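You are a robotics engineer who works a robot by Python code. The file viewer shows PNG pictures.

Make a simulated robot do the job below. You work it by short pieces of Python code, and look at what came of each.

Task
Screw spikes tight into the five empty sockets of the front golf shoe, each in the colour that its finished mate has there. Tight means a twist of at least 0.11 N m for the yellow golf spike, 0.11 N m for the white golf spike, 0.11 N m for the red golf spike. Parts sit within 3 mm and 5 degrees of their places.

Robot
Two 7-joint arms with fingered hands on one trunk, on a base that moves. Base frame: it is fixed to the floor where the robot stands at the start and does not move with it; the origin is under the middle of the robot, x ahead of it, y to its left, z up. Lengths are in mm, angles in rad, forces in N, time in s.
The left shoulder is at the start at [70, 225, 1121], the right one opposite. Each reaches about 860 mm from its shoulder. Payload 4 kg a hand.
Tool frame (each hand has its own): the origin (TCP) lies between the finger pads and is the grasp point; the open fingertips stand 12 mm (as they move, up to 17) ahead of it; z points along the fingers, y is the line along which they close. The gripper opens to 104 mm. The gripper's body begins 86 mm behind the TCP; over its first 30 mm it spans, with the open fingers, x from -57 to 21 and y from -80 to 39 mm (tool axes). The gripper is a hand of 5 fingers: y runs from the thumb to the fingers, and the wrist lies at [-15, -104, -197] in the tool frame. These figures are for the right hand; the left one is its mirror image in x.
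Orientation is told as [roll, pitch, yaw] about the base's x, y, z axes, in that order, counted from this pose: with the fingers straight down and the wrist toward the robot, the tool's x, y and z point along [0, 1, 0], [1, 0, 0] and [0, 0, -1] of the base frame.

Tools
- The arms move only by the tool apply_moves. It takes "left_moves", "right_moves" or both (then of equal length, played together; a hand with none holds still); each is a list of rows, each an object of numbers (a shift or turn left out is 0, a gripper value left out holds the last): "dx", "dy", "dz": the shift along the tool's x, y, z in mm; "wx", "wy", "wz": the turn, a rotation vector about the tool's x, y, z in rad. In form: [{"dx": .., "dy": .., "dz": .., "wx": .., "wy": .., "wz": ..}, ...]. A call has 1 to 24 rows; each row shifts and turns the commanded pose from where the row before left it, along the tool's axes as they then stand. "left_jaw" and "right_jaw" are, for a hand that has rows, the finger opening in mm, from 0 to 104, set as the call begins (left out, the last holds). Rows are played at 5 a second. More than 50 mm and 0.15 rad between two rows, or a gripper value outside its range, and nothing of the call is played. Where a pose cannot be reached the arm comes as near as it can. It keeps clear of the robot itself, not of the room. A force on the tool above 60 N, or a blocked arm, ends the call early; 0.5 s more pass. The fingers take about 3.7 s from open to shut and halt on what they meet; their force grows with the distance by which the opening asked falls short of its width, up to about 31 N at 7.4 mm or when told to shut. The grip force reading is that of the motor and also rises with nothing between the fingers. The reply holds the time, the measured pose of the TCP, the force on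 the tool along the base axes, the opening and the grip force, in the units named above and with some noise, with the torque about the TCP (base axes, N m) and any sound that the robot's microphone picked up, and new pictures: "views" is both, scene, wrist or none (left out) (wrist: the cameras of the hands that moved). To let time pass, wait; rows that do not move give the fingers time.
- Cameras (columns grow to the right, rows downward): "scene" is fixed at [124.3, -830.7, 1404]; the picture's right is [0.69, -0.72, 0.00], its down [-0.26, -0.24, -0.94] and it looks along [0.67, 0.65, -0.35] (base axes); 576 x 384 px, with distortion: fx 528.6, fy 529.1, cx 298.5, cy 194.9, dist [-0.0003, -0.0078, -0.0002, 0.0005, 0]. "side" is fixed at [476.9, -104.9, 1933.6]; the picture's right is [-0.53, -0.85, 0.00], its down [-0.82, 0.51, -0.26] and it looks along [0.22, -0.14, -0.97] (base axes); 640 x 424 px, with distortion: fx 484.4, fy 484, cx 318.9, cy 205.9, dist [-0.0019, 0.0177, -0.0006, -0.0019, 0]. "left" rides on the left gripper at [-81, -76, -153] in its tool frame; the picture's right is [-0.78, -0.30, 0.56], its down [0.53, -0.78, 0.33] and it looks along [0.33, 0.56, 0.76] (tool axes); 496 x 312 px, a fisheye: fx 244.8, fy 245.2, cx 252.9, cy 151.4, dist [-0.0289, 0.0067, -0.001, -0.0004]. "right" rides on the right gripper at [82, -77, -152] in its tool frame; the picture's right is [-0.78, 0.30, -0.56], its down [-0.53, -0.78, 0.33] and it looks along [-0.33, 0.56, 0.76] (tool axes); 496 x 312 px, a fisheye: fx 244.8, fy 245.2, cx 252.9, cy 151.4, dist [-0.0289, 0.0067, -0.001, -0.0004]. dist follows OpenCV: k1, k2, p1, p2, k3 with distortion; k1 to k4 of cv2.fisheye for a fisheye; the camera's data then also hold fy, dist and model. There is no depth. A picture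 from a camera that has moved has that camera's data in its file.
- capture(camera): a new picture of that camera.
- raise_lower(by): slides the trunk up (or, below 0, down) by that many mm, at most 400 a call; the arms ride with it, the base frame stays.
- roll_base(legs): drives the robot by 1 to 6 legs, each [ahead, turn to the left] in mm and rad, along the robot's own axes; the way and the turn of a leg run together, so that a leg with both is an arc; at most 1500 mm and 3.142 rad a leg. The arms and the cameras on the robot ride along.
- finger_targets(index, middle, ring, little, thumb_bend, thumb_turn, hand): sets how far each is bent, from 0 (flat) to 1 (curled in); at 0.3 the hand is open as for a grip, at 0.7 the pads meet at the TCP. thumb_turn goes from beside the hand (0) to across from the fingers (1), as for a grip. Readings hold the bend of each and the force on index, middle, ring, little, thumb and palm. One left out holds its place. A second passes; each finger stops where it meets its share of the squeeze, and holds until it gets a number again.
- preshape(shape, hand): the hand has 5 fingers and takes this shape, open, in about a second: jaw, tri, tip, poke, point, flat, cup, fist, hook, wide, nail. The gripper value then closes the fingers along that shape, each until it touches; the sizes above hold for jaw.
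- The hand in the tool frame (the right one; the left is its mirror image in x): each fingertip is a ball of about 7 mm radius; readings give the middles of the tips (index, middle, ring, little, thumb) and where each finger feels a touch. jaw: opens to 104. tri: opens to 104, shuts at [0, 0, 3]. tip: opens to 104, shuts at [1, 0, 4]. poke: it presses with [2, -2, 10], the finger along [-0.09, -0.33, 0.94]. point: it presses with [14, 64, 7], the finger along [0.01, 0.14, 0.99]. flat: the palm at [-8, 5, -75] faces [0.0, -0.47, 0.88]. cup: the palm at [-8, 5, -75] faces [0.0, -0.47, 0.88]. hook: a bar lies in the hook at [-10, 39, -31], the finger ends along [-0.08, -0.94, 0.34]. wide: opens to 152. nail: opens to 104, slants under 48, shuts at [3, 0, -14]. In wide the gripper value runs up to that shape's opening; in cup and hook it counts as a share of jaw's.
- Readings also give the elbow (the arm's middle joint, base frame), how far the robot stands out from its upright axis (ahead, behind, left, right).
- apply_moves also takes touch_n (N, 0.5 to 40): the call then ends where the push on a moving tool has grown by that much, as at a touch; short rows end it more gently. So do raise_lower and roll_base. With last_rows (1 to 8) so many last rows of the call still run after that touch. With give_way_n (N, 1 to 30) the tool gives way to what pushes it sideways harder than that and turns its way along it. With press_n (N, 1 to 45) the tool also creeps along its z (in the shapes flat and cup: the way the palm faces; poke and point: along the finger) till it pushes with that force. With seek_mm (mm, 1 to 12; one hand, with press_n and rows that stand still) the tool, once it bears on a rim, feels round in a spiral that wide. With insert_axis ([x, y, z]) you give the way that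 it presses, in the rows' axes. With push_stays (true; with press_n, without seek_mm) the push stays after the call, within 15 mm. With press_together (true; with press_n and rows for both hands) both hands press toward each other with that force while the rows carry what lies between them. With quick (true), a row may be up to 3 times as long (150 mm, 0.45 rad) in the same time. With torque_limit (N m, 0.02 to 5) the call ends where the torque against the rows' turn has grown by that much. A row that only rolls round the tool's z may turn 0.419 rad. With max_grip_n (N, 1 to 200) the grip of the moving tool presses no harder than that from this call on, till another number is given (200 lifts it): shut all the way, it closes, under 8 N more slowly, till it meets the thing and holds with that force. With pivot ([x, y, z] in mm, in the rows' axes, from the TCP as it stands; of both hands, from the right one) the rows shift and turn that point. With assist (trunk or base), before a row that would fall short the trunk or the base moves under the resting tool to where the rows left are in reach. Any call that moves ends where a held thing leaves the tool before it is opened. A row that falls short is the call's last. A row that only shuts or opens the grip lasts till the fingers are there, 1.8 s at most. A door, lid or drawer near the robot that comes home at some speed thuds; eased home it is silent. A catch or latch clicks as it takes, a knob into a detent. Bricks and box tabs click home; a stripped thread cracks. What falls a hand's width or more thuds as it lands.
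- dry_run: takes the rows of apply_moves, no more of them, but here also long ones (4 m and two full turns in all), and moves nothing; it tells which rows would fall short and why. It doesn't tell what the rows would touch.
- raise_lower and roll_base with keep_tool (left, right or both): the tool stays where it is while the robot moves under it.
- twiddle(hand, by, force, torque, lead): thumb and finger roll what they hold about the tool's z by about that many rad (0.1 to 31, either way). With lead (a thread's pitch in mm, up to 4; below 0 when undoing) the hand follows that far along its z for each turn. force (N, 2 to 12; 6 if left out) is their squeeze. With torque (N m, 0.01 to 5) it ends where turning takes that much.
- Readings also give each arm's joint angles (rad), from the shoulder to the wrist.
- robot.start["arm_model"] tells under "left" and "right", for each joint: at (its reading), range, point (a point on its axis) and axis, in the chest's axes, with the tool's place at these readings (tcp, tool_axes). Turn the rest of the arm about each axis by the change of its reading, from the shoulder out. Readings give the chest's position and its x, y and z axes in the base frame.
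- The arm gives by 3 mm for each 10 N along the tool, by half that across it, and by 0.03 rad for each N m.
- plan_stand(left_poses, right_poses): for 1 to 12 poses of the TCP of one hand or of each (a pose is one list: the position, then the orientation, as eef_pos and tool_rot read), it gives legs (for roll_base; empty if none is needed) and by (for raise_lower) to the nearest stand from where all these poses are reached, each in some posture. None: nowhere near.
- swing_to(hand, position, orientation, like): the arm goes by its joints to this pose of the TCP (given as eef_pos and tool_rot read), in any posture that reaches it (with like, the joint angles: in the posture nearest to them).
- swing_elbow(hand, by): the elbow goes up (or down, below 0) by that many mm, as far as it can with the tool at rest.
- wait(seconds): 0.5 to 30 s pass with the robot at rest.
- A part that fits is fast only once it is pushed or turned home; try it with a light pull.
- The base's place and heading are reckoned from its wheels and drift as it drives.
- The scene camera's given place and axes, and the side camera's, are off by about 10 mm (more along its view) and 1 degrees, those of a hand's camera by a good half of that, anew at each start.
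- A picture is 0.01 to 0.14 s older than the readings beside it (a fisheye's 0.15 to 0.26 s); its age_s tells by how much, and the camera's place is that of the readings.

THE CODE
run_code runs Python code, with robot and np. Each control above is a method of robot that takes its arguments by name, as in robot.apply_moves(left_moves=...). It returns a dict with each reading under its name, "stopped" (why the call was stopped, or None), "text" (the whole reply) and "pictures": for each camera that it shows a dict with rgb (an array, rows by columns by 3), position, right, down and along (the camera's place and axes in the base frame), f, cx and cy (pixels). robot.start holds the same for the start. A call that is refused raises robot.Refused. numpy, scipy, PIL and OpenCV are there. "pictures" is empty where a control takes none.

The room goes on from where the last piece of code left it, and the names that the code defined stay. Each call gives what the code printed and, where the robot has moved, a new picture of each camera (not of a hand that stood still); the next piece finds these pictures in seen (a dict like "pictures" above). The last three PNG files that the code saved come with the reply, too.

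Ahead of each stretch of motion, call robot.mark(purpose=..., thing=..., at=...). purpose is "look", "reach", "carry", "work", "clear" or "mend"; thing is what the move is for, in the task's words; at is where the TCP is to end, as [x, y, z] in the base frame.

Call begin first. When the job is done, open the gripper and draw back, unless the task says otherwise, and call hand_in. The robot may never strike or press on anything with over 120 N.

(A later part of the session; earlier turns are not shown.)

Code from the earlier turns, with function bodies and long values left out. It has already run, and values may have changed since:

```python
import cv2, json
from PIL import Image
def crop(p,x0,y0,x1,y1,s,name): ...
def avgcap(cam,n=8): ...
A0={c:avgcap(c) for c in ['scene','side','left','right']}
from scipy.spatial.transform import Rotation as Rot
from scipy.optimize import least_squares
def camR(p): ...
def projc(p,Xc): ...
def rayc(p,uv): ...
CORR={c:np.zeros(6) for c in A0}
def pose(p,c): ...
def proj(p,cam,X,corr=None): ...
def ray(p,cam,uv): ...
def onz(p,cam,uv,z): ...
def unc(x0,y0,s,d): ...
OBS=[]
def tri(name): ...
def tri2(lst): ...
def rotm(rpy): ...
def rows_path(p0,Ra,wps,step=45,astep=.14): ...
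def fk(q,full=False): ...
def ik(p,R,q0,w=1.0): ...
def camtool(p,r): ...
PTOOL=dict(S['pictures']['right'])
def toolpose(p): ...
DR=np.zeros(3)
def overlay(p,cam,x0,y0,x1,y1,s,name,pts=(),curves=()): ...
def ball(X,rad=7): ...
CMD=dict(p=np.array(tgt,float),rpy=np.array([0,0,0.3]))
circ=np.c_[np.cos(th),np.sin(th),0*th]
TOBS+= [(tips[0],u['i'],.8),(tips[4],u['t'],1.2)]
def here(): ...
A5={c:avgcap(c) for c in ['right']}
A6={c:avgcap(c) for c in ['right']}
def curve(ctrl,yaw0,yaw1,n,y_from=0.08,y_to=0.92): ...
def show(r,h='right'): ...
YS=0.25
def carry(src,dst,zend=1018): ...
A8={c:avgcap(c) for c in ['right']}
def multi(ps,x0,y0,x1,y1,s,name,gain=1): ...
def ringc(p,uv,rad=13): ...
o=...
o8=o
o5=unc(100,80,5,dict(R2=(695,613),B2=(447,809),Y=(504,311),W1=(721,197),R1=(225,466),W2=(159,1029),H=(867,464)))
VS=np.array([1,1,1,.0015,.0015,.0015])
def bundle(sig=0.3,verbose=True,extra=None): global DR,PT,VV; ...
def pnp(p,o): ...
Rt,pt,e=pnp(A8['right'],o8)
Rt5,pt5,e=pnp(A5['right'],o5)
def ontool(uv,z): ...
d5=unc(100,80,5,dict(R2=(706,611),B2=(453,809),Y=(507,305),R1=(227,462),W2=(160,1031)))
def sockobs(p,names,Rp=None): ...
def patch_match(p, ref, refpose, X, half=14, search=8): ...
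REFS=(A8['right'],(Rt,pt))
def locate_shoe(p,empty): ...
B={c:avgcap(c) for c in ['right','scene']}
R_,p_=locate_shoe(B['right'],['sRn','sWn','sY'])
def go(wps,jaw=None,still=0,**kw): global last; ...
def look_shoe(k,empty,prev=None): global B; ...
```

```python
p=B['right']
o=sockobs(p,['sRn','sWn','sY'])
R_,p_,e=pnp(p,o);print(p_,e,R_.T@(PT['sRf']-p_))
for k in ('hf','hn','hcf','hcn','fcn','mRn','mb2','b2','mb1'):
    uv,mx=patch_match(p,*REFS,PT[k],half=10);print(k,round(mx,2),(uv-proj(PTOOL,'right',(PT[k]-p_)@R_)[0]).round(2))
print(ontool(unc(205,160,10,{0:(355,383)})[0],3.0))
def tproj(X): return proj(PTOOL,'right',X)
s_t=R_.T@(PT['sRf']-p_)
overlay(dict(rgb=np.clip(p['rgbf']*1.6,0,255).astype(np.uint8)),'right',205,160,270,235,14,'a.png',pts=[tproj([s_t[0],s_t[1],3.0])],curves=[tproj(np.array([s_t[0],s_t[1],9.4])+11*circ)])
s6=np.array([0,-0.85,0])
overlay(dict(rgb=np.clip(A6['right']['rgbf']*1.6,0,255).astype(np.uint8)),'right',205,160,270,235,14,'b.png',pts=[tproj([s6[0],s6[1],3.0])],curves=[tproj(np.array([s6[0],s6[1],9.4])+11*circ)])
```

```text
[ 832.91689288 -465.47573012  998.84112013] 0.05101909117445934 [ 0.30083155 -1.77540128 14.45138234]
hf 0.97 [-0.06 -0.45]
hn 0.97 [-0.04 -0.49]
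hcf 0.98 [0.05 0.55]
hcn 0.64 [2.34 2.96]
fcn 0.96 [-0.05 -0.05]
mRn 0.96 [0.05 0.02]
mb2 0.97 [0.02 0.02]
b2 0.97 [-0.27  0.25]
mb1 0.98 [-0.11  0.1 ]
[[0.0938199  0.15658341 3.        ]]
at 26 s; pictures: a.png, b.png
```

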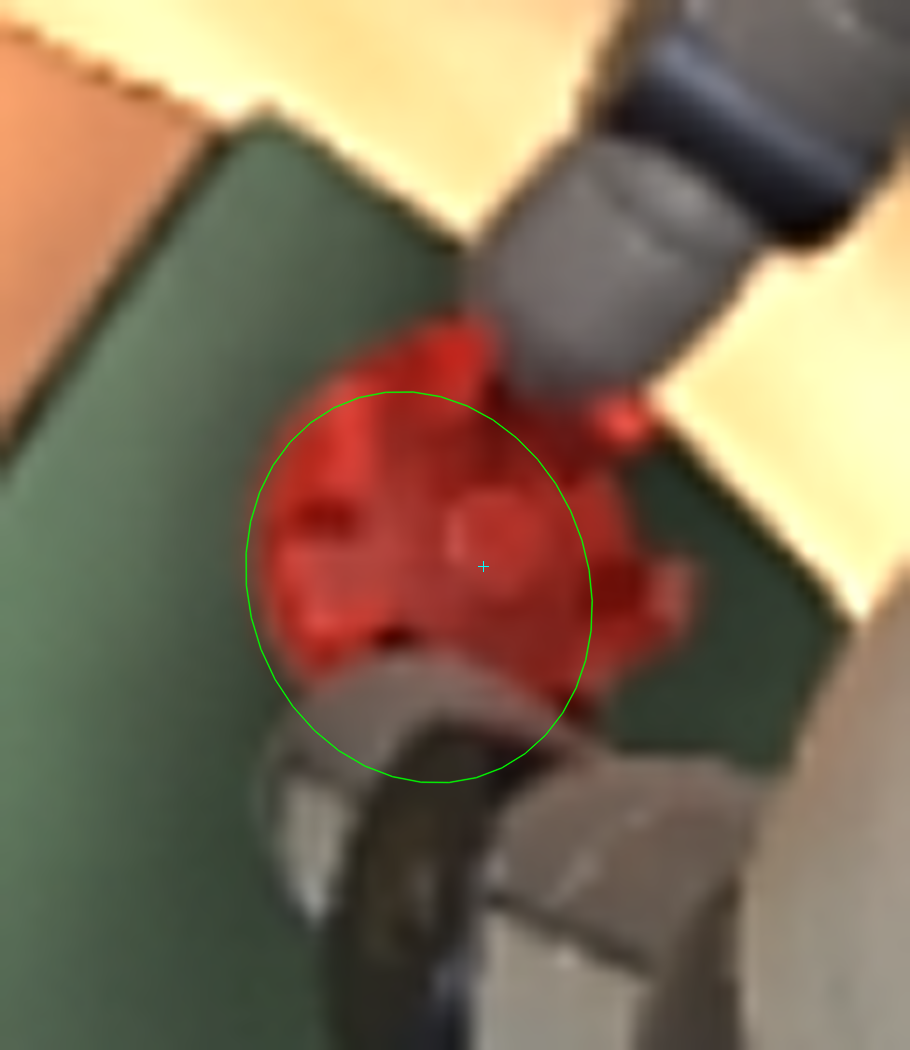

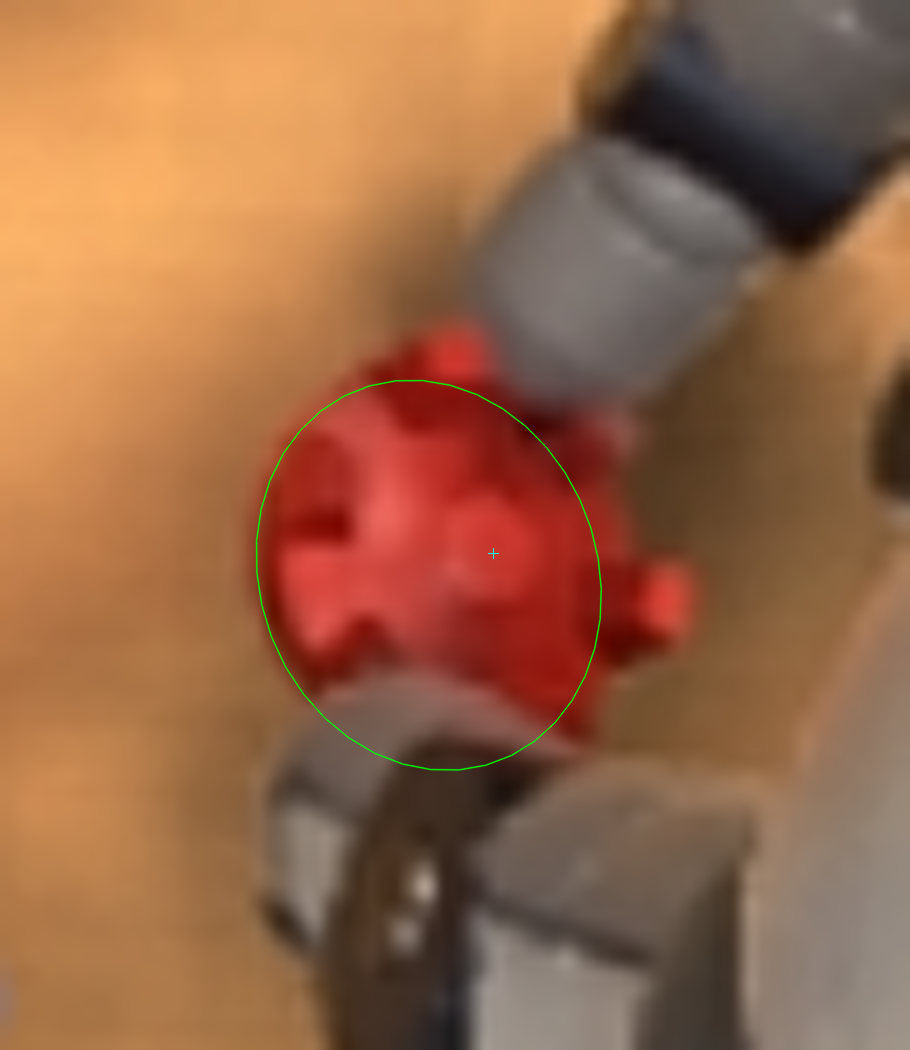

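```python
robot.mark(purpose='work',thing='red golf spike',at=[831,-466,995])
r=robot.apply_moves(right_moves=[dict(dy=-0.6)]*3+[{}]*3,press_n=3); show(r)
CMD['p']+=rotm(CMD['rpy'])@[0,-1.8,0]
look_shoe('sRf',['sRn','sWn','sY']);
```

```text
t 27.5 stopped: None
   right_eef_pos: [831.2, -466.1, 996.3]
   right_tool_rot: [-0.002, -0.003, 0.249]
   right_force: [-0.8, -0.8, 4.2]
   right_mean force: [-0.32, -0.29, 0.38]
   right_wrist_torque: [0.03, -0.06, -0.03]
   right_gripper_width: 18.5
   right_gripper_force: 12.0
   right_finger forces: [12.0, 0.0, 0.0, 0.0, 12.1, 0.0]
   right_fingertips: [[1.2, 16.0, 4.4], [-7.8, -1.8, -58.6], [-25.5, -4.0, -64.6], [-37.1, -6.2, -70.4], [0.0, -16.1, 2.8]]
   right_touch: [[0.8, 10.0, 4.0], -, -, -, [-0.1, -10.8, 3.4]]
   right_joint angles: [1.237, 1.108, -0.822, 1.314, 1.393, -1.316, -0.15]
used ['sRn', 'sWn', 'sY', 'hf', 'hn', 'hcf', 'fcn', 'mRn'] err 0.33 tool [ 831.57 -465.92  996.25] read [ 831.36 -466.82  995.2 ] cmd [ 830.06 -467.95  998.8 ]
socket in tool [ 0.41 -0.41 11.86]
at 28 s; pictures: scene, side, a.png, b.png
```

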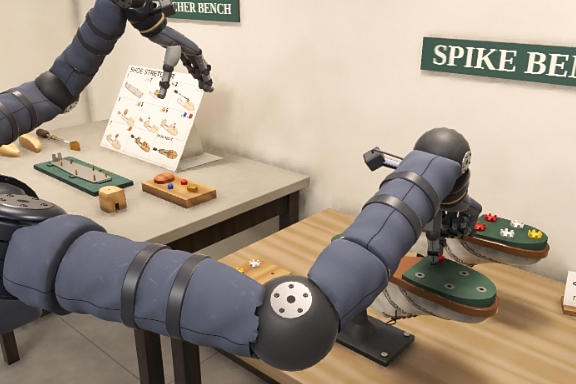

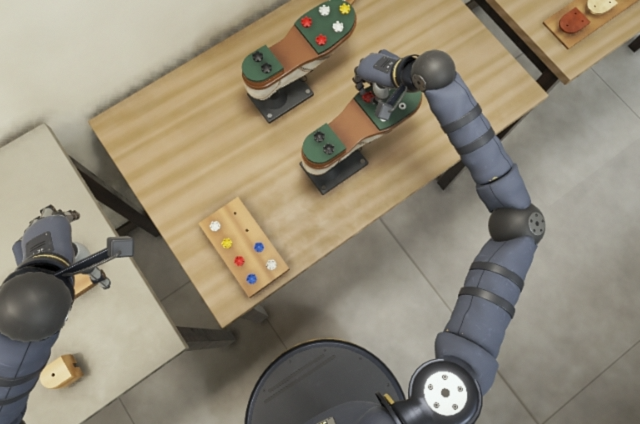

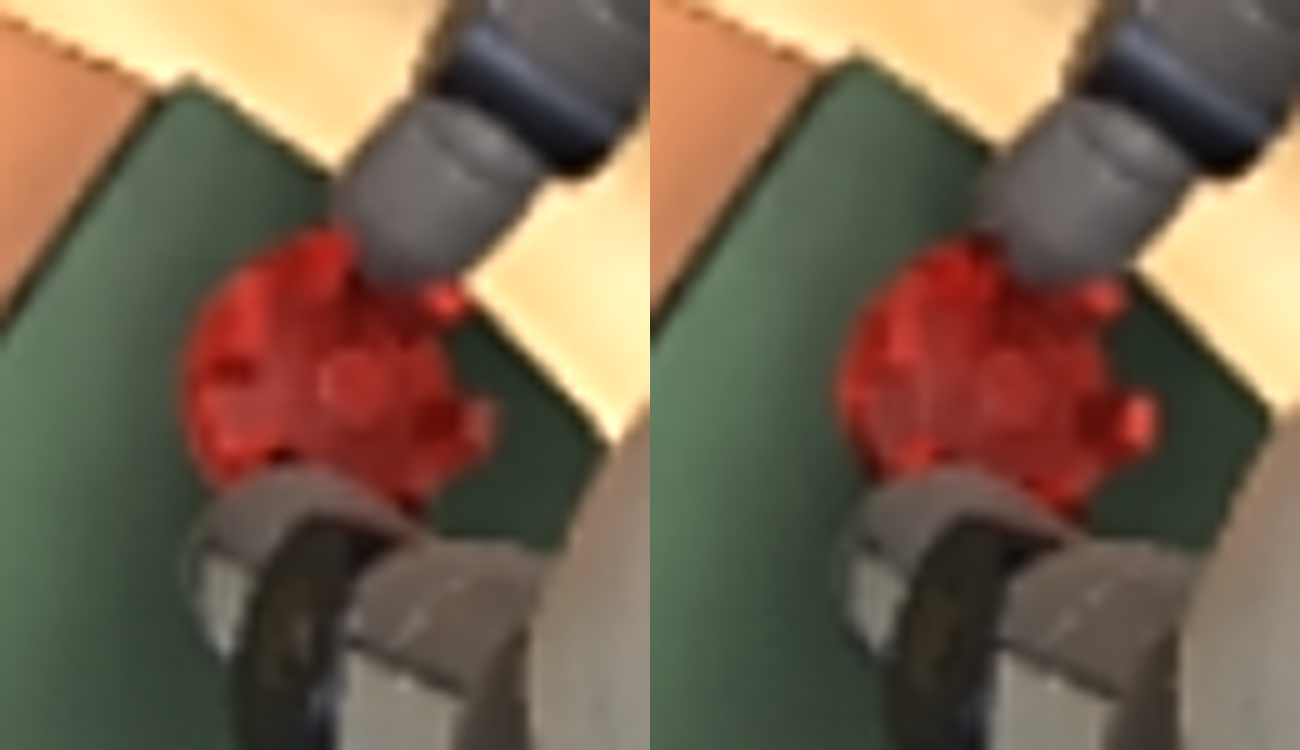

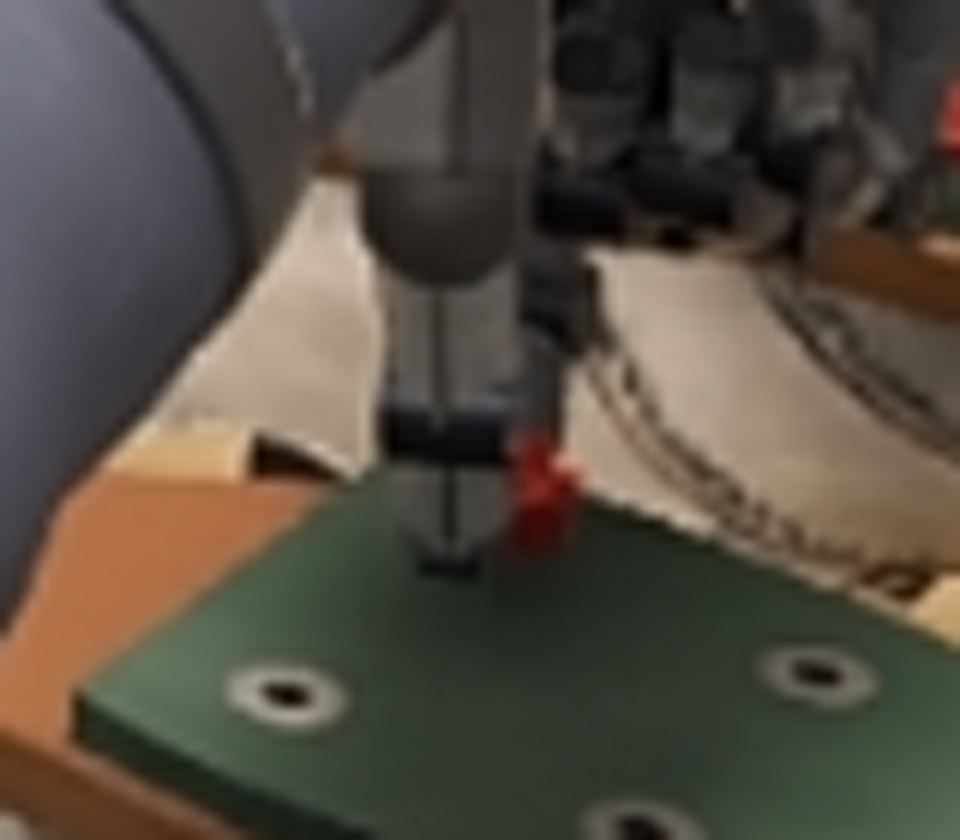

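```python
r=robot.twiddle(hand='right',by=6.3,force=8,torque=0.15,lead=1.0); show(r)
R_,p_=look_shoe('sRf',['sRn','sWn','sY'])
```

```text
t 46.1 stopped: None
   right_eef_pos: [832.3, -466.2, 993.5]
   right_tool_rot: [-0.002, 0.003, 0.248]
   right_force: [0.9, -0.7, 1.4]
   right_wrist_torque: [0.04, 0.01, -0.03]
   right_gripper_width: 27.9
   right_gripper_force: 0.1
   right_finger forces: [1.2, 0.0, 0.0, 0.0, 0.0, 0.0]
   right_fingertips: [[6.1, 18.8, 4.2], [-8.2, -3.5, -51.4], [-25.1, -4.9, -59.2], [-37.7, -7.3, -64.6], [-5.2, -19.5, 1.8]]
   right_touch: [[9.4, 19.8, 11.7], -, -, -, -]
   right_joint angles: [1.234, 1.108, -0.824, 1.316, 1.393, -1.316, -0.15]
   fingers rolled: 6.301
   strokes: 9
used ['sRn', 'sWn', 'sY', 'hf', 'hn', 'hcf', 'fcn', 'mRn'] err 0.2 tool [ 831.61 -466.24  993.17] read [ 831.04 -466.95  993.01] cmd [ 830.06 -467.95  998.8 ]
socket in tool [ 0.72 -0.33  8.78]
at 46 s; pictures: scene, right, side, a.png, b.png
```

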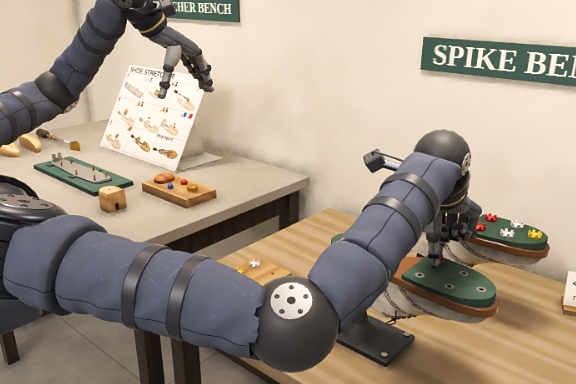

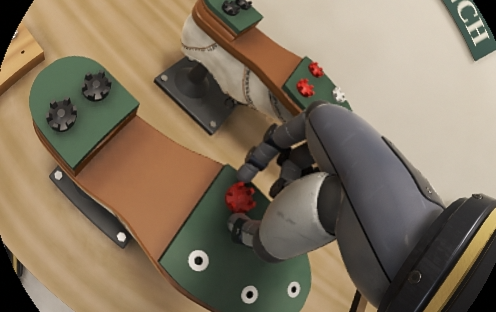

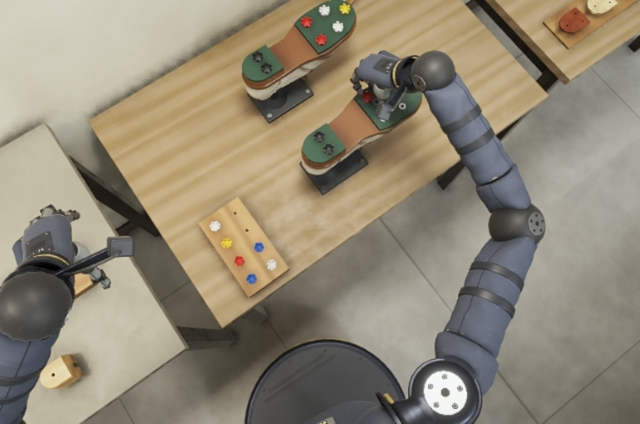

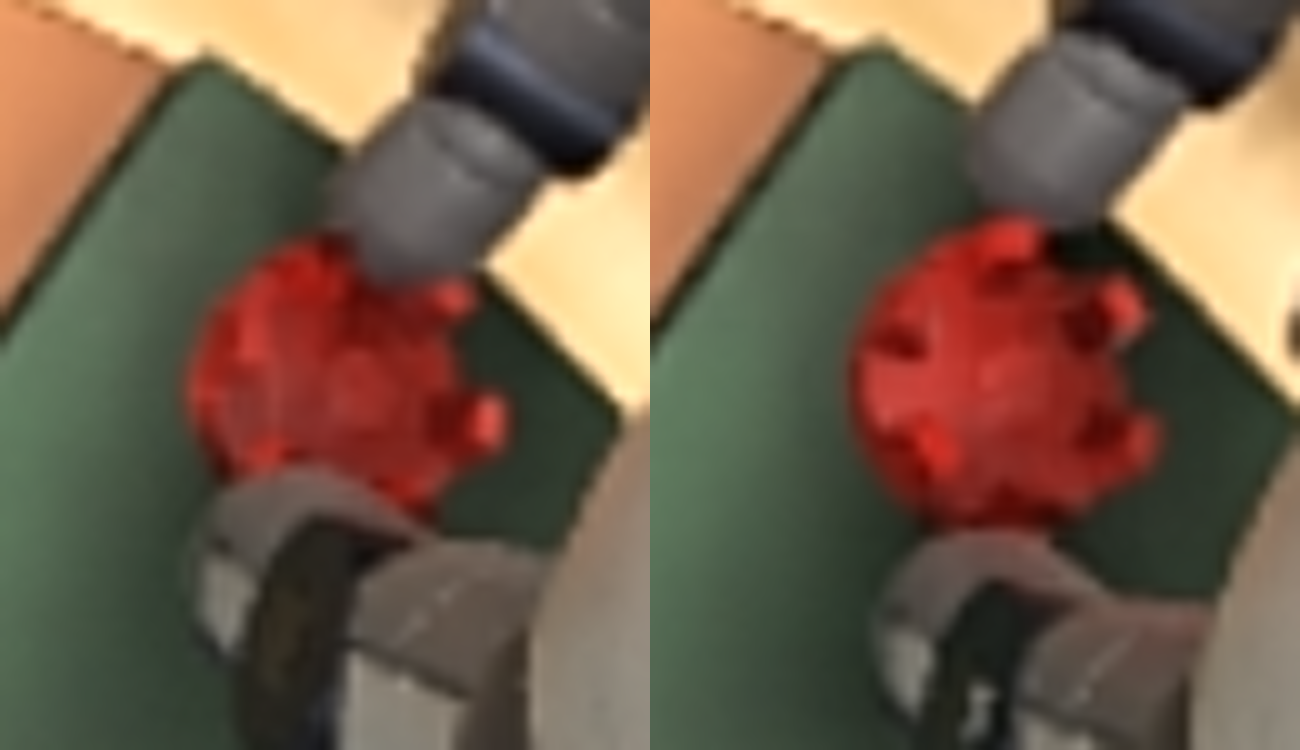

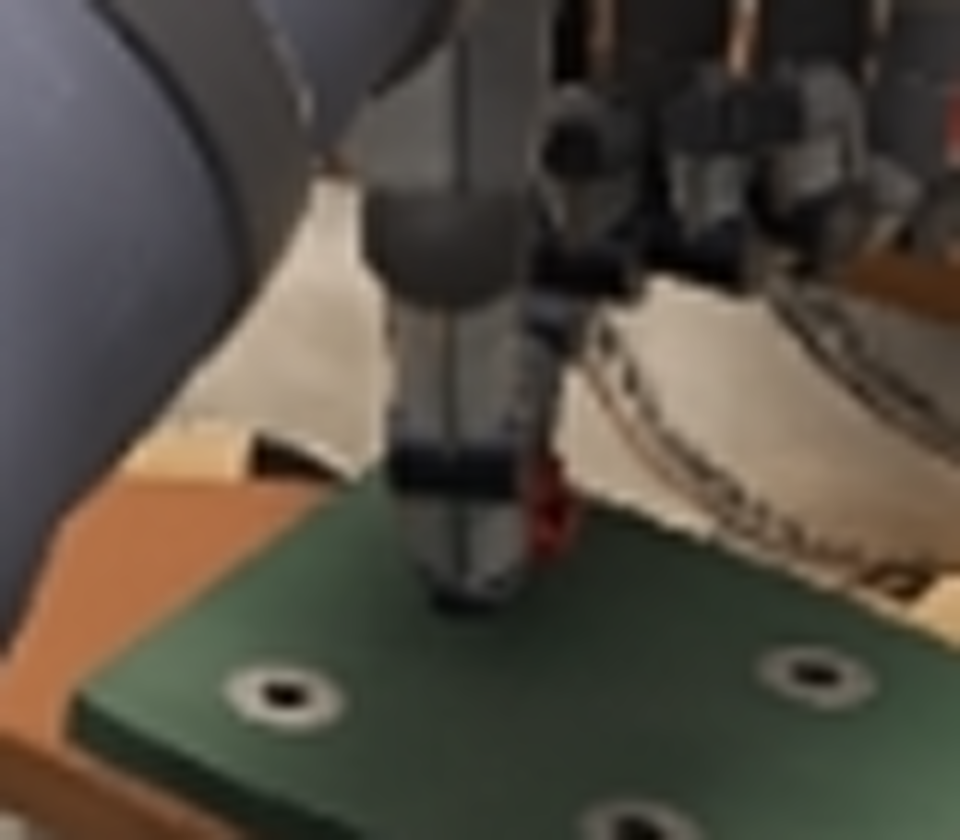

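```python
def spike_parts(sh):
    R,h1,h2,rl,hl,wl,tl,rb=sh
    c=circ[:-1]
    parts=[np.r_[c*R,c*R+[0,0,h1],c*3+[0,0,h2]]]
    for k in range(6):
        a=k*np.pi/3;e=np.array([np.cos(a),np.sin(a),0]);n=np.array([-e[1],e[0],0])
        parts.append(np.array([e*(r+i*tl/2)+n*j*wl/2+[0,0,z] for r,z in((rb,h1),(rl,hl)) for i in(-1,1) for j in(-1,1)]))
    return parts
from scipy.spatial import ConvexHull
def sil(sh,Rs,ts,G):
    D=np.full(len(G),1e9)
    for q in spike_parts(sh):
        E=ConvexHull(tproj(q@Rs.T+ts)).equations
        D=np.minimum(D,(G@E[:,:2].T+E[:,2]).max(1))
    return 1/(1+np.exp(np.clip(D/.42,-30,30)))
def grid(uv,h=23):
    x,y=np.round(uv).astype(int);gx,gy=np.meshgrid(np.arange(x-h,x+h+1),np.arange(y-h,y+h+1));return np.c_[gx.ravel(),gy.ravel()]
data=[]
for k in ('B2','R2','R1','B1'):
    G=grid(tproj((PT[k]-pt5)@Rt5)[0]);c=A5['right']['rgbf'][G[:,1],G[:,0]]
    if k[0]=='B': m=np.clip(((c[:,2]-c[:,0])/(c[:,2]+c[:,0]+1)+.35)/.7,0,1)
    else: m=np.clip((.62-c[:,1]/(c[:,0]+1))/.36,0,1)
    data.append((k,G,m))
def f(x):
    r=[]
    for k,G,m in data:
        r.append(sil(x[:8],Rt5.T@Rot.from_rotvec([0,0,x[8]]).as_matrix(),Rt5.T@(np.r_[PT[k][:2],824.4]-pt5),G)-m)
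    return np.r_[np.concatenate(r),(x[:8]-sh0)/.8]
sh0=np.array([11,3,6.5,10.1,9,4,2.5,9.])
s=least_squares(f,np.r_[sh0,.058],diff_step=1e-3);SH=s.x[:8];print(s.x.round(2),np.sqrt(np.mean(s.fun**2)))
def spike_mask(p,G,col):
    c=p['rgbf'][G[:,1],G[:,0]];r_,g_,b_=c.T
    if col=='R': return np.clip(((r_-g_)/(r_+g_+1)+.08)/.6,0,1)
    if col=='Y': return np.clip(((r_-b_)-15)/70,0,1)
    return np.clip((c.min(1)-85)/50,0,1)
def fit_spike(p,R_,p_,k,col,free=False,name='c.png'):
    G=grid(tproj((PT[k]+[0,0,5]-p_)@R_)[0]);m=spike_mask(p,G,col)
    def mdl(x): return R_.T@Rot.from_rotvec([x[2],x[3],0]).as_matrix()@Rot.from_rotvec([0,0,x[1]]).as_matrix(),R_.T@(PT[k]+[x[4],x[5],x[0]]-p_)
    f=lambda x:np.r_[sil(SH,*mdl(x),G)-m,x[2:4]/(.1 if free else .003),x[4:6]/.15]
    s=min((least_squares(f,[1,a,0,0,0,0],x_scale=[1,.1,.1,.1,1,1],max_nfev=15) for a in(0.05,.4,.75)),key=lambda s:s.cost)
    Rs,ts=mdl(s.x);cv=[]
    for q in spike_parts(SH):
        uv=tproj(q@Rs.T+ts);cv.append(uv[ConvexHull(uv).vertices])
    x,y=G.mean(0).astype(int)
    overlay(dict(rgb=np.clip(p['rgbf']*(1.0 if col=='W' else 1.4),0,255).astype(np.uint8)),'right',x-28,y-28,x+28,y+28,12,name,curves=cv)
    print(k,'gap %.2f'%s.x[0],'leg angle %.1f'%(np.degrees(s.x[1])%60),'tilt',np.degrees(s.x[2:4]).round(1),'xy',s.x[4:].round(2),'cost %.1f'%s.cost);return s.x
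fit_spike(B['right'],R_,p_,'sRf','R',True);fit_spike(B['right'],R_,p_,'sRf','R');
```

```text
[10.98  3.84  6.5  10.01  8.33  4.7   2.96 10.04  0.07] 0.09543802405673303
sRf gap 3.68 leg angle 42.4 tilt [-2.7 -4.3] xy [-0.03  0.05] cost 25.8
sRf gap 3.33 leg angle 42.3 tilt [-0. -0.] xy [-0.04  0.06] cost 27.2
at 46 s; pictures: c.png
```

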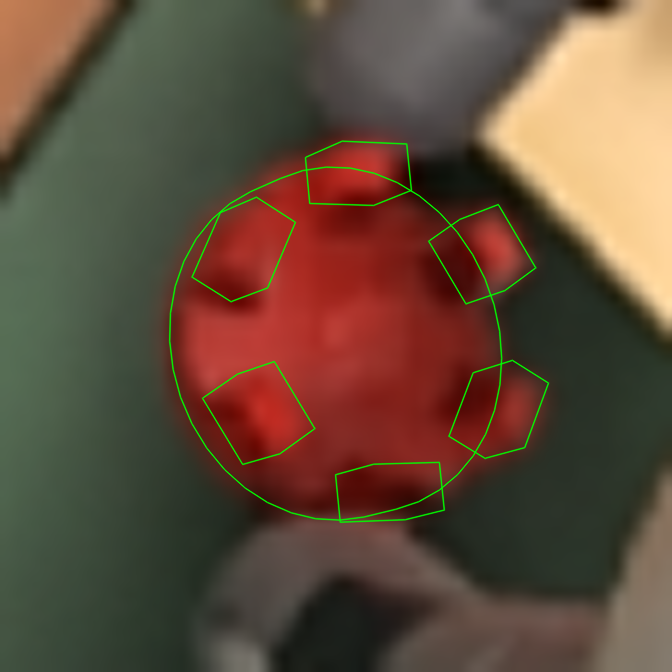

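```python
r=robot.apply_moves(right_moves=[dict(dx=0.4,dz=-1.8)]); show(r)
r=robot.twiddle(hand='right',by=14,force=8,torque=0.15,lead=0.2); show(r)
R_,p_=look_shoe('sRf',['sRn','sWn','sY']);fit_spike(B['right'],R_,p_,'sRf','R');
```

```text
t 46.8 stopped: None
   right_eef_pos: [830.3, -467.1, 994.7]
   right_tool_rot: [-0.002, 0.003, 0.248]
   right_force: [0.1, 0.2, -0.3]
   right_wrist_torque: [0.01, 0.0, 0.01]
   right_gripper_width: 24.4
   right_gripper_force: 0.1
   right_finger forces: [0.1, 0.0, 0.1, 0.0, 0.0, 0.1]
   right_fingertips: [[-0.4, 21.7, 5.1], [-8.1, -3.5, -47.7], [-24.8, -6.1, -56.5], [-35.9, -7.9, -61.7], [0.5, -20.7, 2.8]]
   right_joint angles: [1.237, 1.108, -0.822, 1.316, 1.393, -1.319, -0.148]
t 96.4 stopped: None
   right_eef_pos: [830.0, -467.2, 995.0]
   right_tool_rot: [-0.002, 0.003, 0.248]
   right_force: [0.6, -1.1, 0.2]
   right_mean force: [1.05, 0.41, 0.46]
   right_wrist_torque: [0.01, -0.05, 0.02]
   right_gripper_width: 26.0
   right_gripper_force: 0.1
   right_finger forces: [0.1, 0.1, 0.1, 0.1, 0.1, 0.1]
   right_fingertips: [[5.8, 20.2, 4.4], [-7.7, -3.2, -49.7], [-24.7, -7.6, -57.7], [-36.0, -7.2, -64.1], [-6.8, -20.2, 2.9]]
   right_joint angles: [1.237, 1.108, -0.822, 1.318, 1.393, -1.319, -0.148]
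   fingers rolled: 13.998
   strokes: 24
used ['mRn'] err 0.02 tool [ 831.1  -465.35  995.47] read [ 830.62 -466.41  995.04] cmd [ 830.06 -467.95  998.8 ]
socket in tool [-0.25 -0.06 11.07]
sRf gap -13.95 leg angle 16.9 tilt [-0.  0.] xy [0.34 0.5 ] cost 249.6
at 96 s; pictures: scene, side, a.png, b.png, c.png
```

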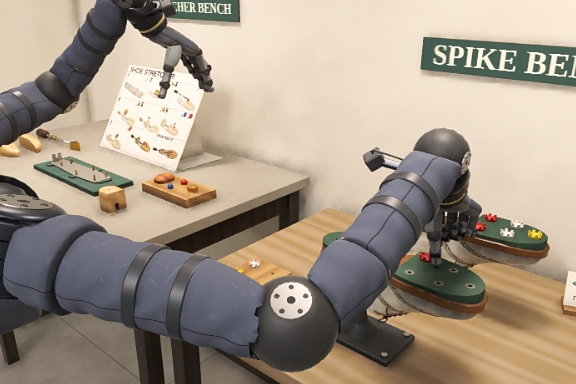

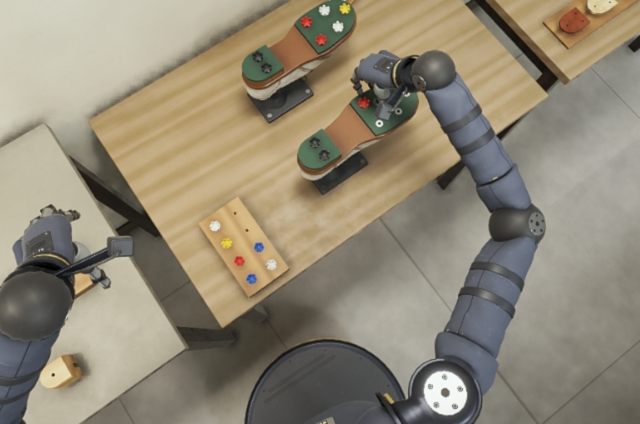

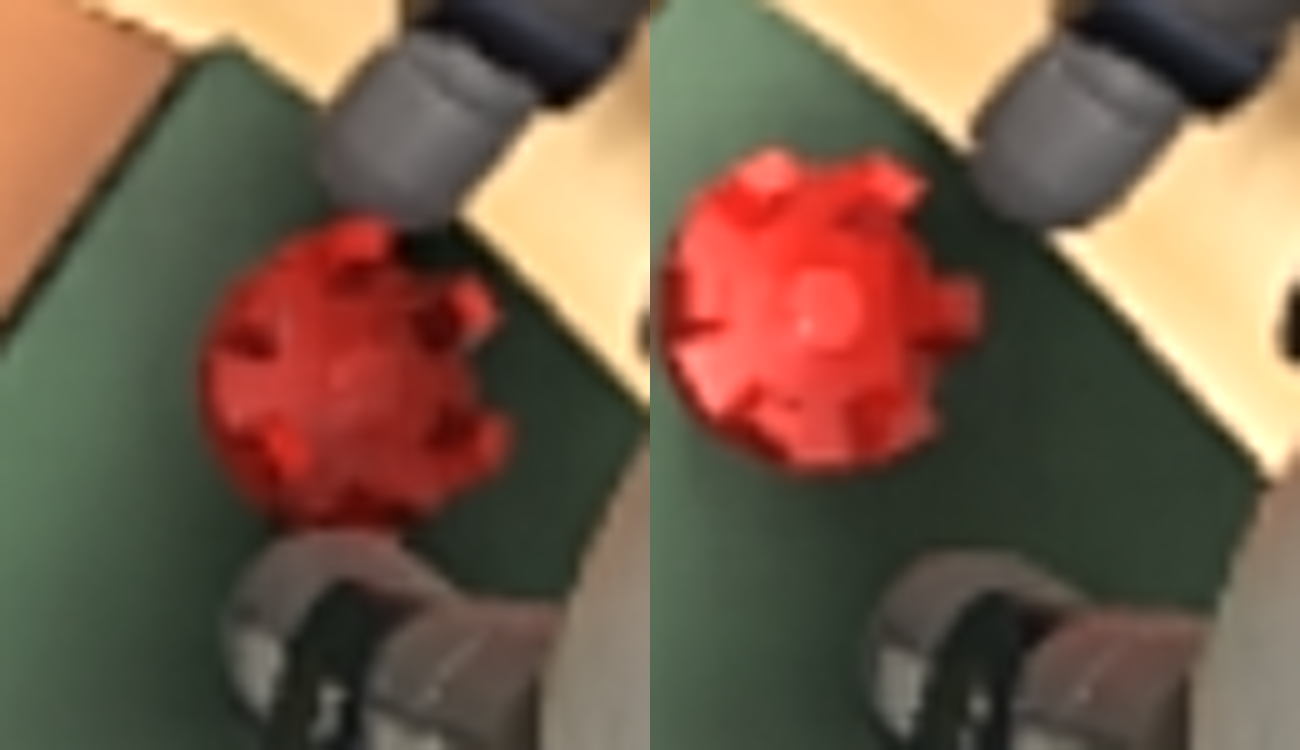

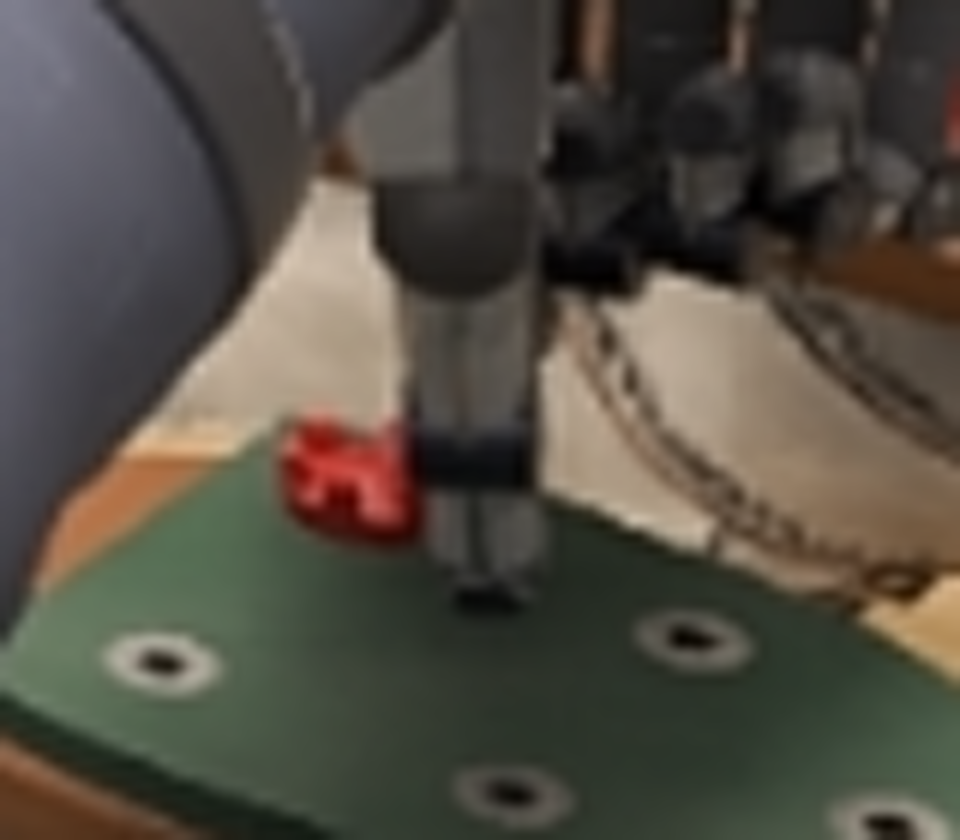

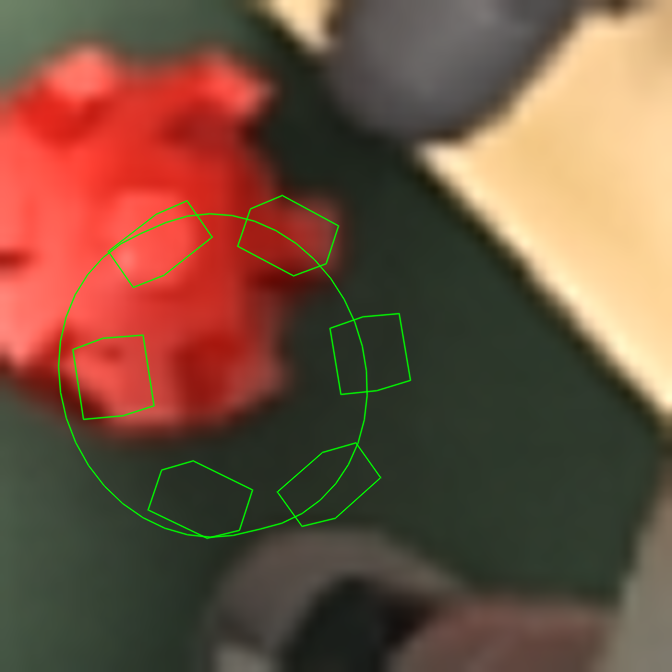

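```python
C1={c:avgcap(c) for c in ['right','scene','side','left']}
multi([A0['side'],C1['side']],285,60,435,205,5,'a.png')
Image.fromarray(np.vstack([cv2.resize(p['rgb'][220:375,305:515],None,fx=5,fy=5,interpolation=cv2.INTER_CUBIC) for p in (A0['scene'],C1['scene'])])).save('b.png')
crop(C1['right'],0,0,350,312,4,'c.png')
```

```text
at 96 s; pictures: a.png, b.png, c.png
```

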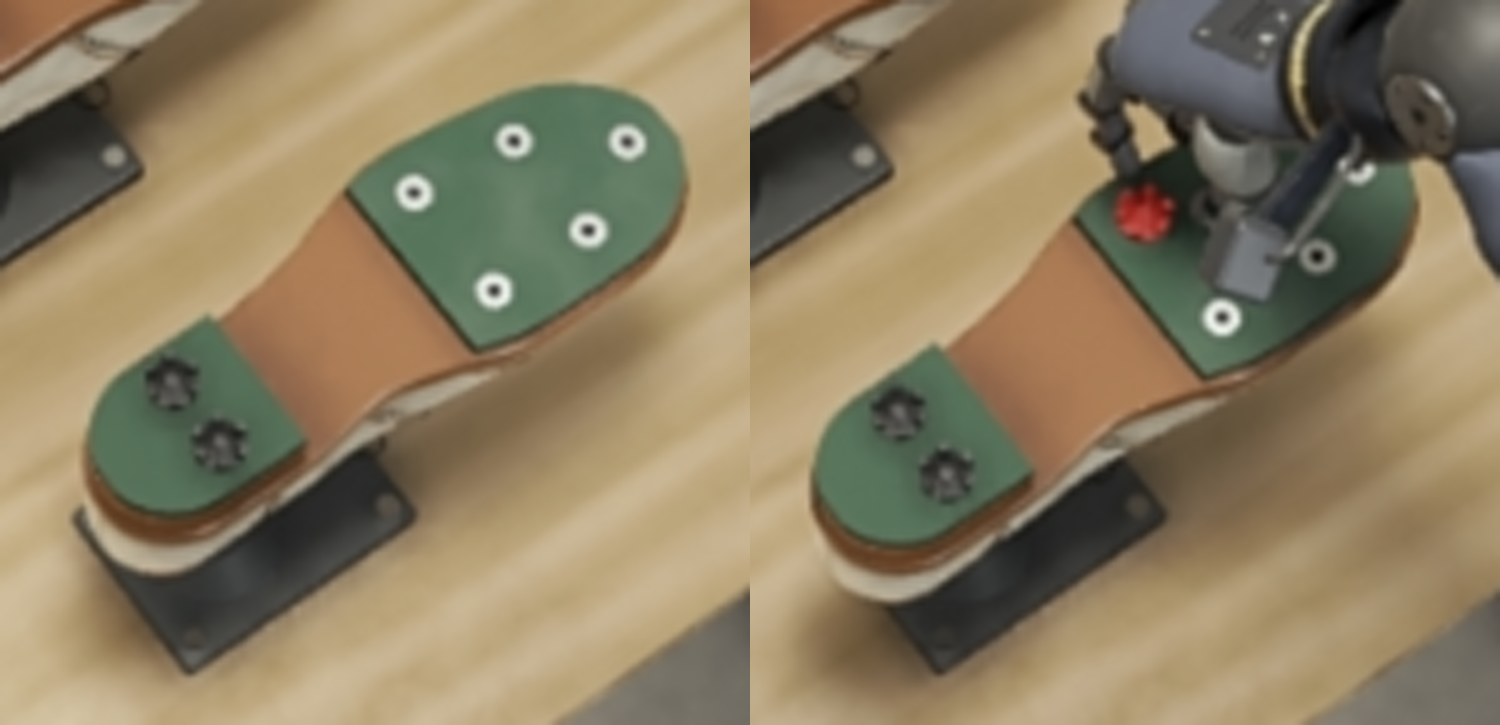

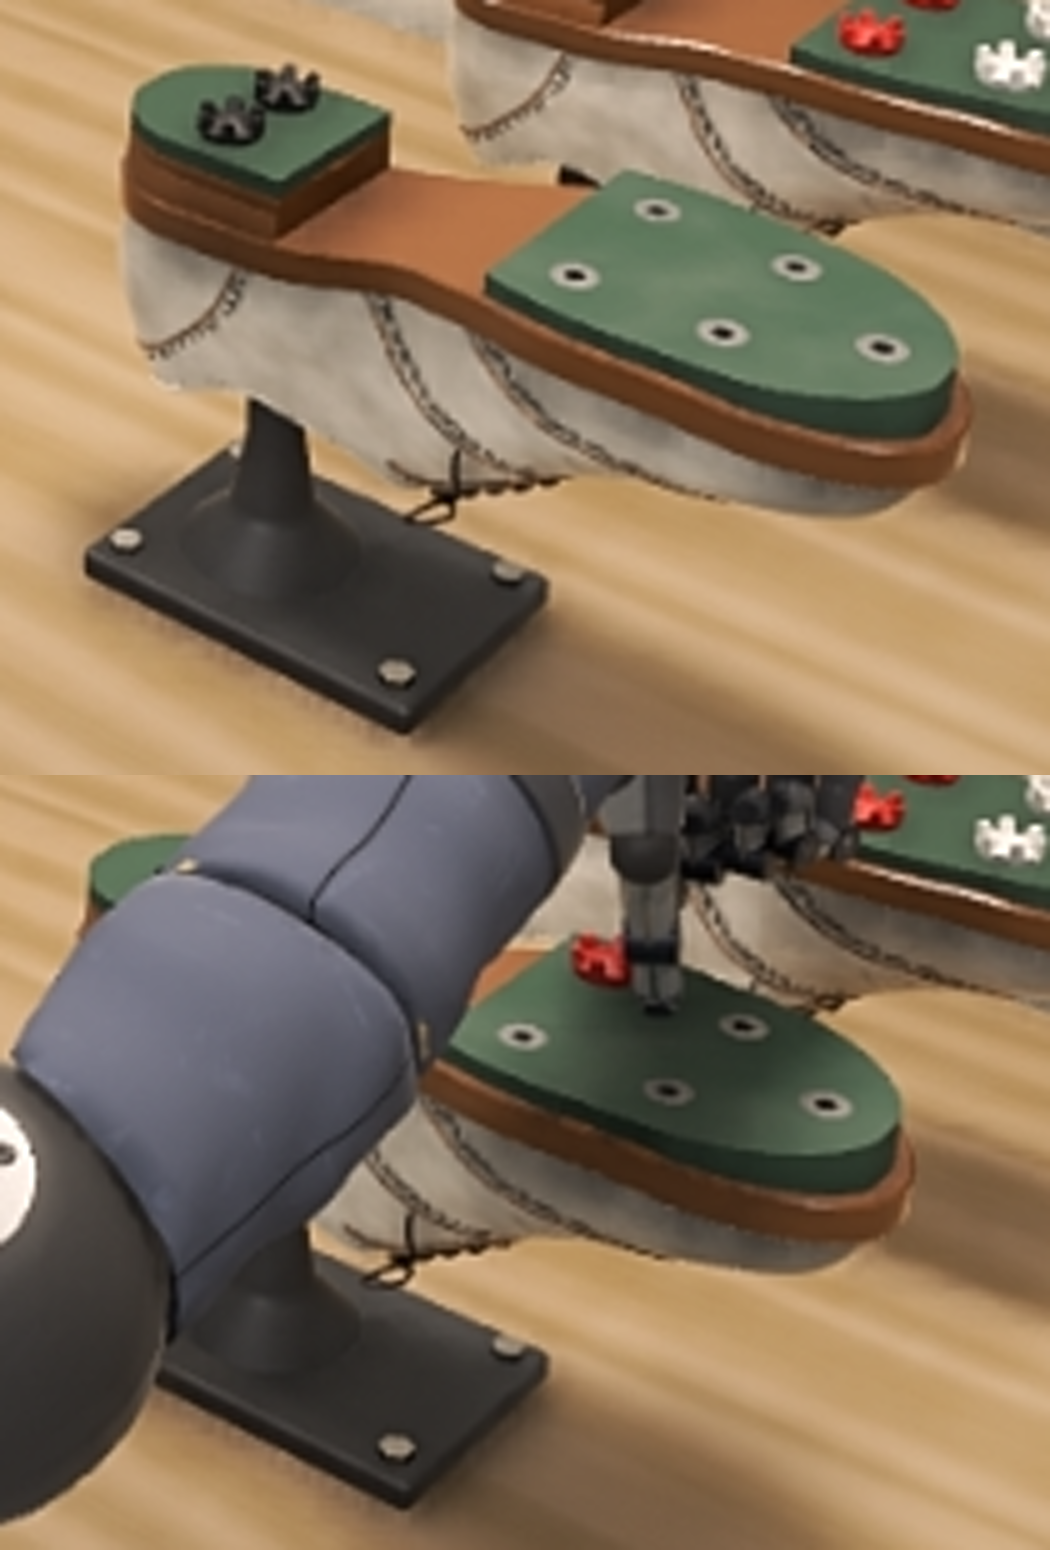

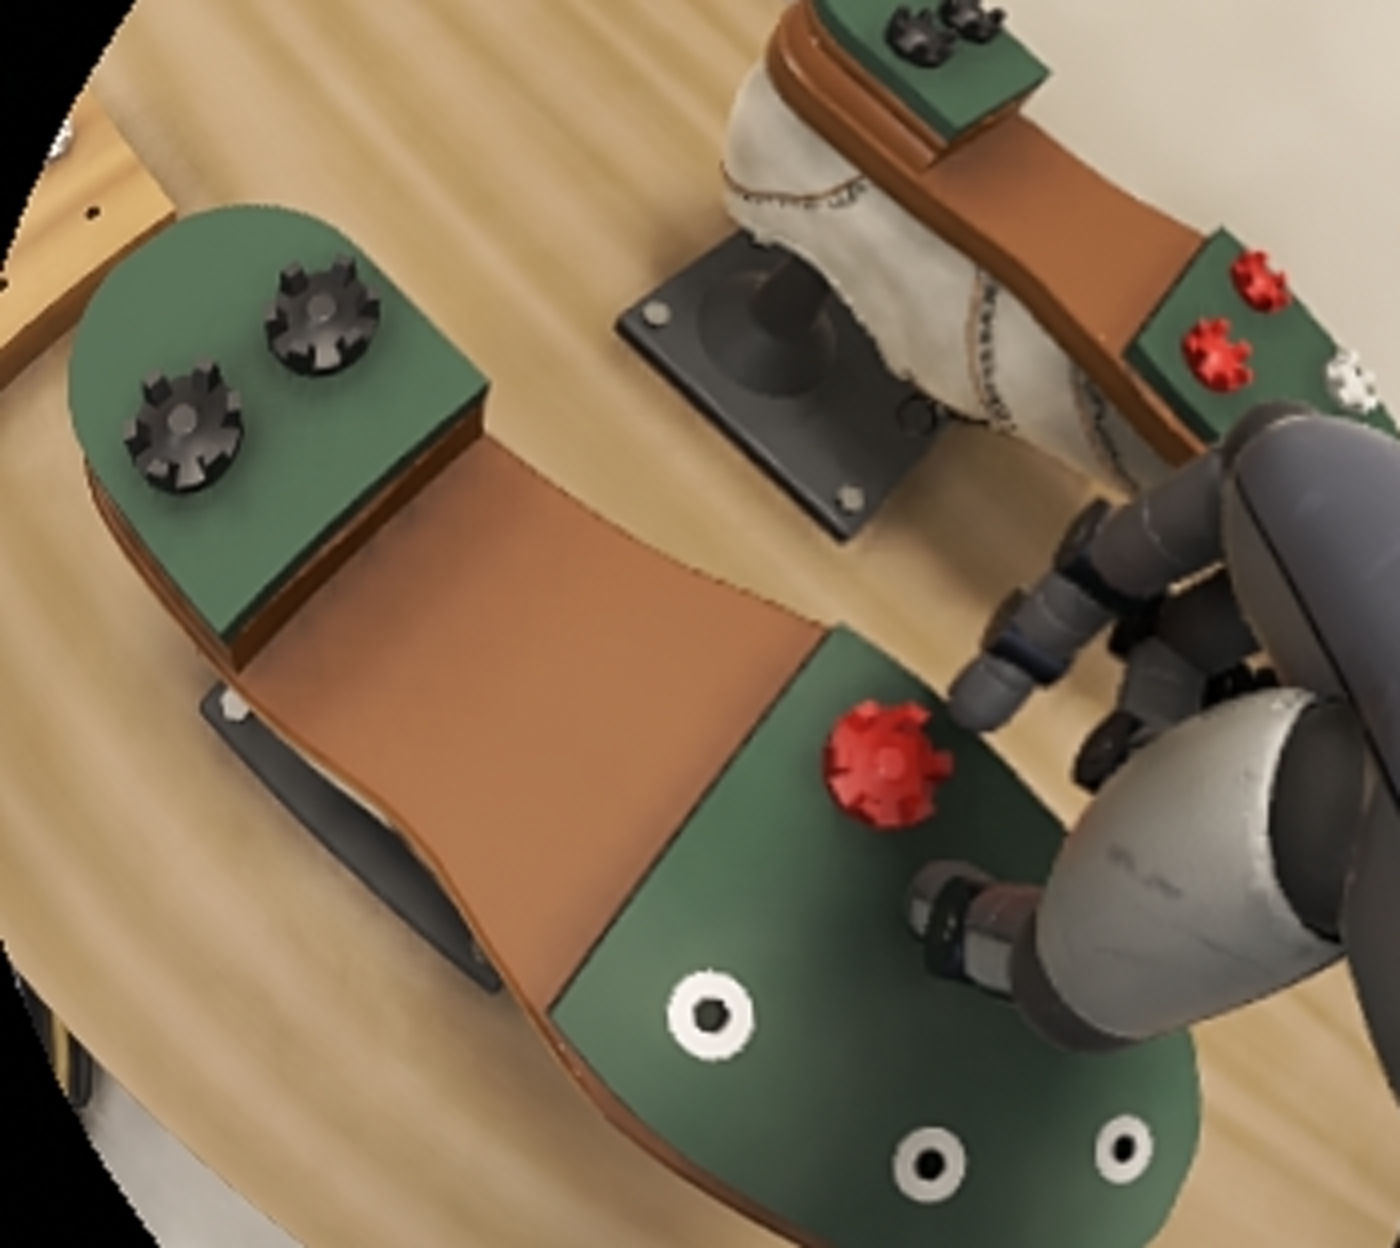

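```python
PT0={k:v.copy() for k,v in PT.items()}
SHOE=['sRf','sRn','sWf','sWn','sY','hf','hn','hcf','hcn','fcf','fcn']
def darkc(p,uv,rad=5):
    # centre of a socket in a fixed camera
    im=p['rgbf'][:,:,0];x,y=uv
    for _ in range(4):
        x0,y0=int(round(x))-rad-3,int(round(y))-rad-1
        c=cv2.resize(im[y0:y0+2*rad+3,x0:x0+2*rad+7],None,fx=8,fy=8,interpolation=cv2.INTER_CUBIC)
        t=(np.percentile(c,95)+np.percentile(c,40))/2
        cs,_=cv2.findContours((c>t).astype(np.uint8),cv2.RETR_EXTERNAL,cv2.CHAIN_APPROX_NONE)
        e=cv2.fitEllipse(cv2.convexHull(np.vstack(cs)));x=x0+(e[0][0]+.5)/8-.5;y=y0+(e[0][1]+.5)/8-.5
    return np.array([x,y])
SC0={k:darkc(A0['scene'],proj(A0['scene'],'scene',PT0[k])[0]) for k in SHOE[:5]}
for k in SHOE[1:5]:
    uv=darkc(C1['scene'],proj(A0['scene'],'scene',PT0[k]+[-4.6,13.4,0])[0])
    print(k,(onz(A0['scene'],'scene',uv,984.4)-onz(A0['scene'],'scene',SC0[k],984.4)).round(2))
def shift_fixed(cam,p,X,h=7,s=12):
    u,v=proj(A0[cam],cam,X)[0].round().astype(int)
    up=lambda a:cv2.resize(a,None,fx=10,fy=10,interpolation=cv2.INTER_CUBIC)
    T=up(A0[cam]['rgbf'][v-h:v+h+1,u-h:u+h+1]);I=up(p['rgbf'][v-h-s:v+h+s+1,u-h-s:u+h+s+1])
    _,mx,_,l=cv2.minMaxLoc(cv2.matchTemplate(I,T,cv2.TM_CCOEFF_NORMED));d=np.array(l)/10-s
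    return (onz(A0[cam],cam,np.array([u,v])+d,X[2])-onz(A0[cam],cam,[u,v],X[2]))[0],mx
for k in ('hf','hn','hcf','hcn','fcn','sRn','b2'): print('side',k,*[np.round(a,2) for a in shift_fixed('side',C1['side'],PT0[k],s=8)])
for k in SHOE: PT[k]=PT0[k]+[-4.6,13.4,0]
p=C1['right'];o=sockobs(p,['sRn','sWn','sY']);print(o)
R_,p_,e=pnp(p,o);print(p_,e,R_.T@(PT['sRf']-p_))
fit_spike(p,R_,p_,'sRf','R',True,'b.png');fit_spike(p,R_,p_,'sRf','R');
```

```text
sRn [[-3.47 16.83  0.  ]]
sWf [[23.62 30.76  0.  ]]
sWn [[-3.14 16.29  0.  ]]
sY [[-1.92 16.23  0.  ]]
side hf [-6.17 15.39  0.  ] 0.98
side hn [-6.19 15.39  0.  ] 0.95
side hcf [-5.93 15.45 -0.  ] 1.0
side hcn [-5.83 14.92  0.  ] 0.99
side fcn [-5.35 14.5   0.  ] 0.93
side sRn [-5.33 14.83 -0.  ] 0.97
side b2 [-0.17  0.7   0.  ] 0.96
{'sWn': array([231.97515965, 290.7096262 ]), 'sY': array([280.53586388, 286.8974371 ])}
[ 832.22273039 -467.60666098  992.85081365] 0.11651990215955003 [16.32501973 -1.71233154  8.43257078]
sRf gap 1.22 leg angle 12.7 tilt [ 2.6 -7.6] xy [-0.08 -0.06] cost 15.4
sRf gap 0.72 leg angle 9.3 tilt [ 0. -0.] xy [-0.13 -0.14] cost 17.9
at 96 s; pictures: b.png, c.png
```

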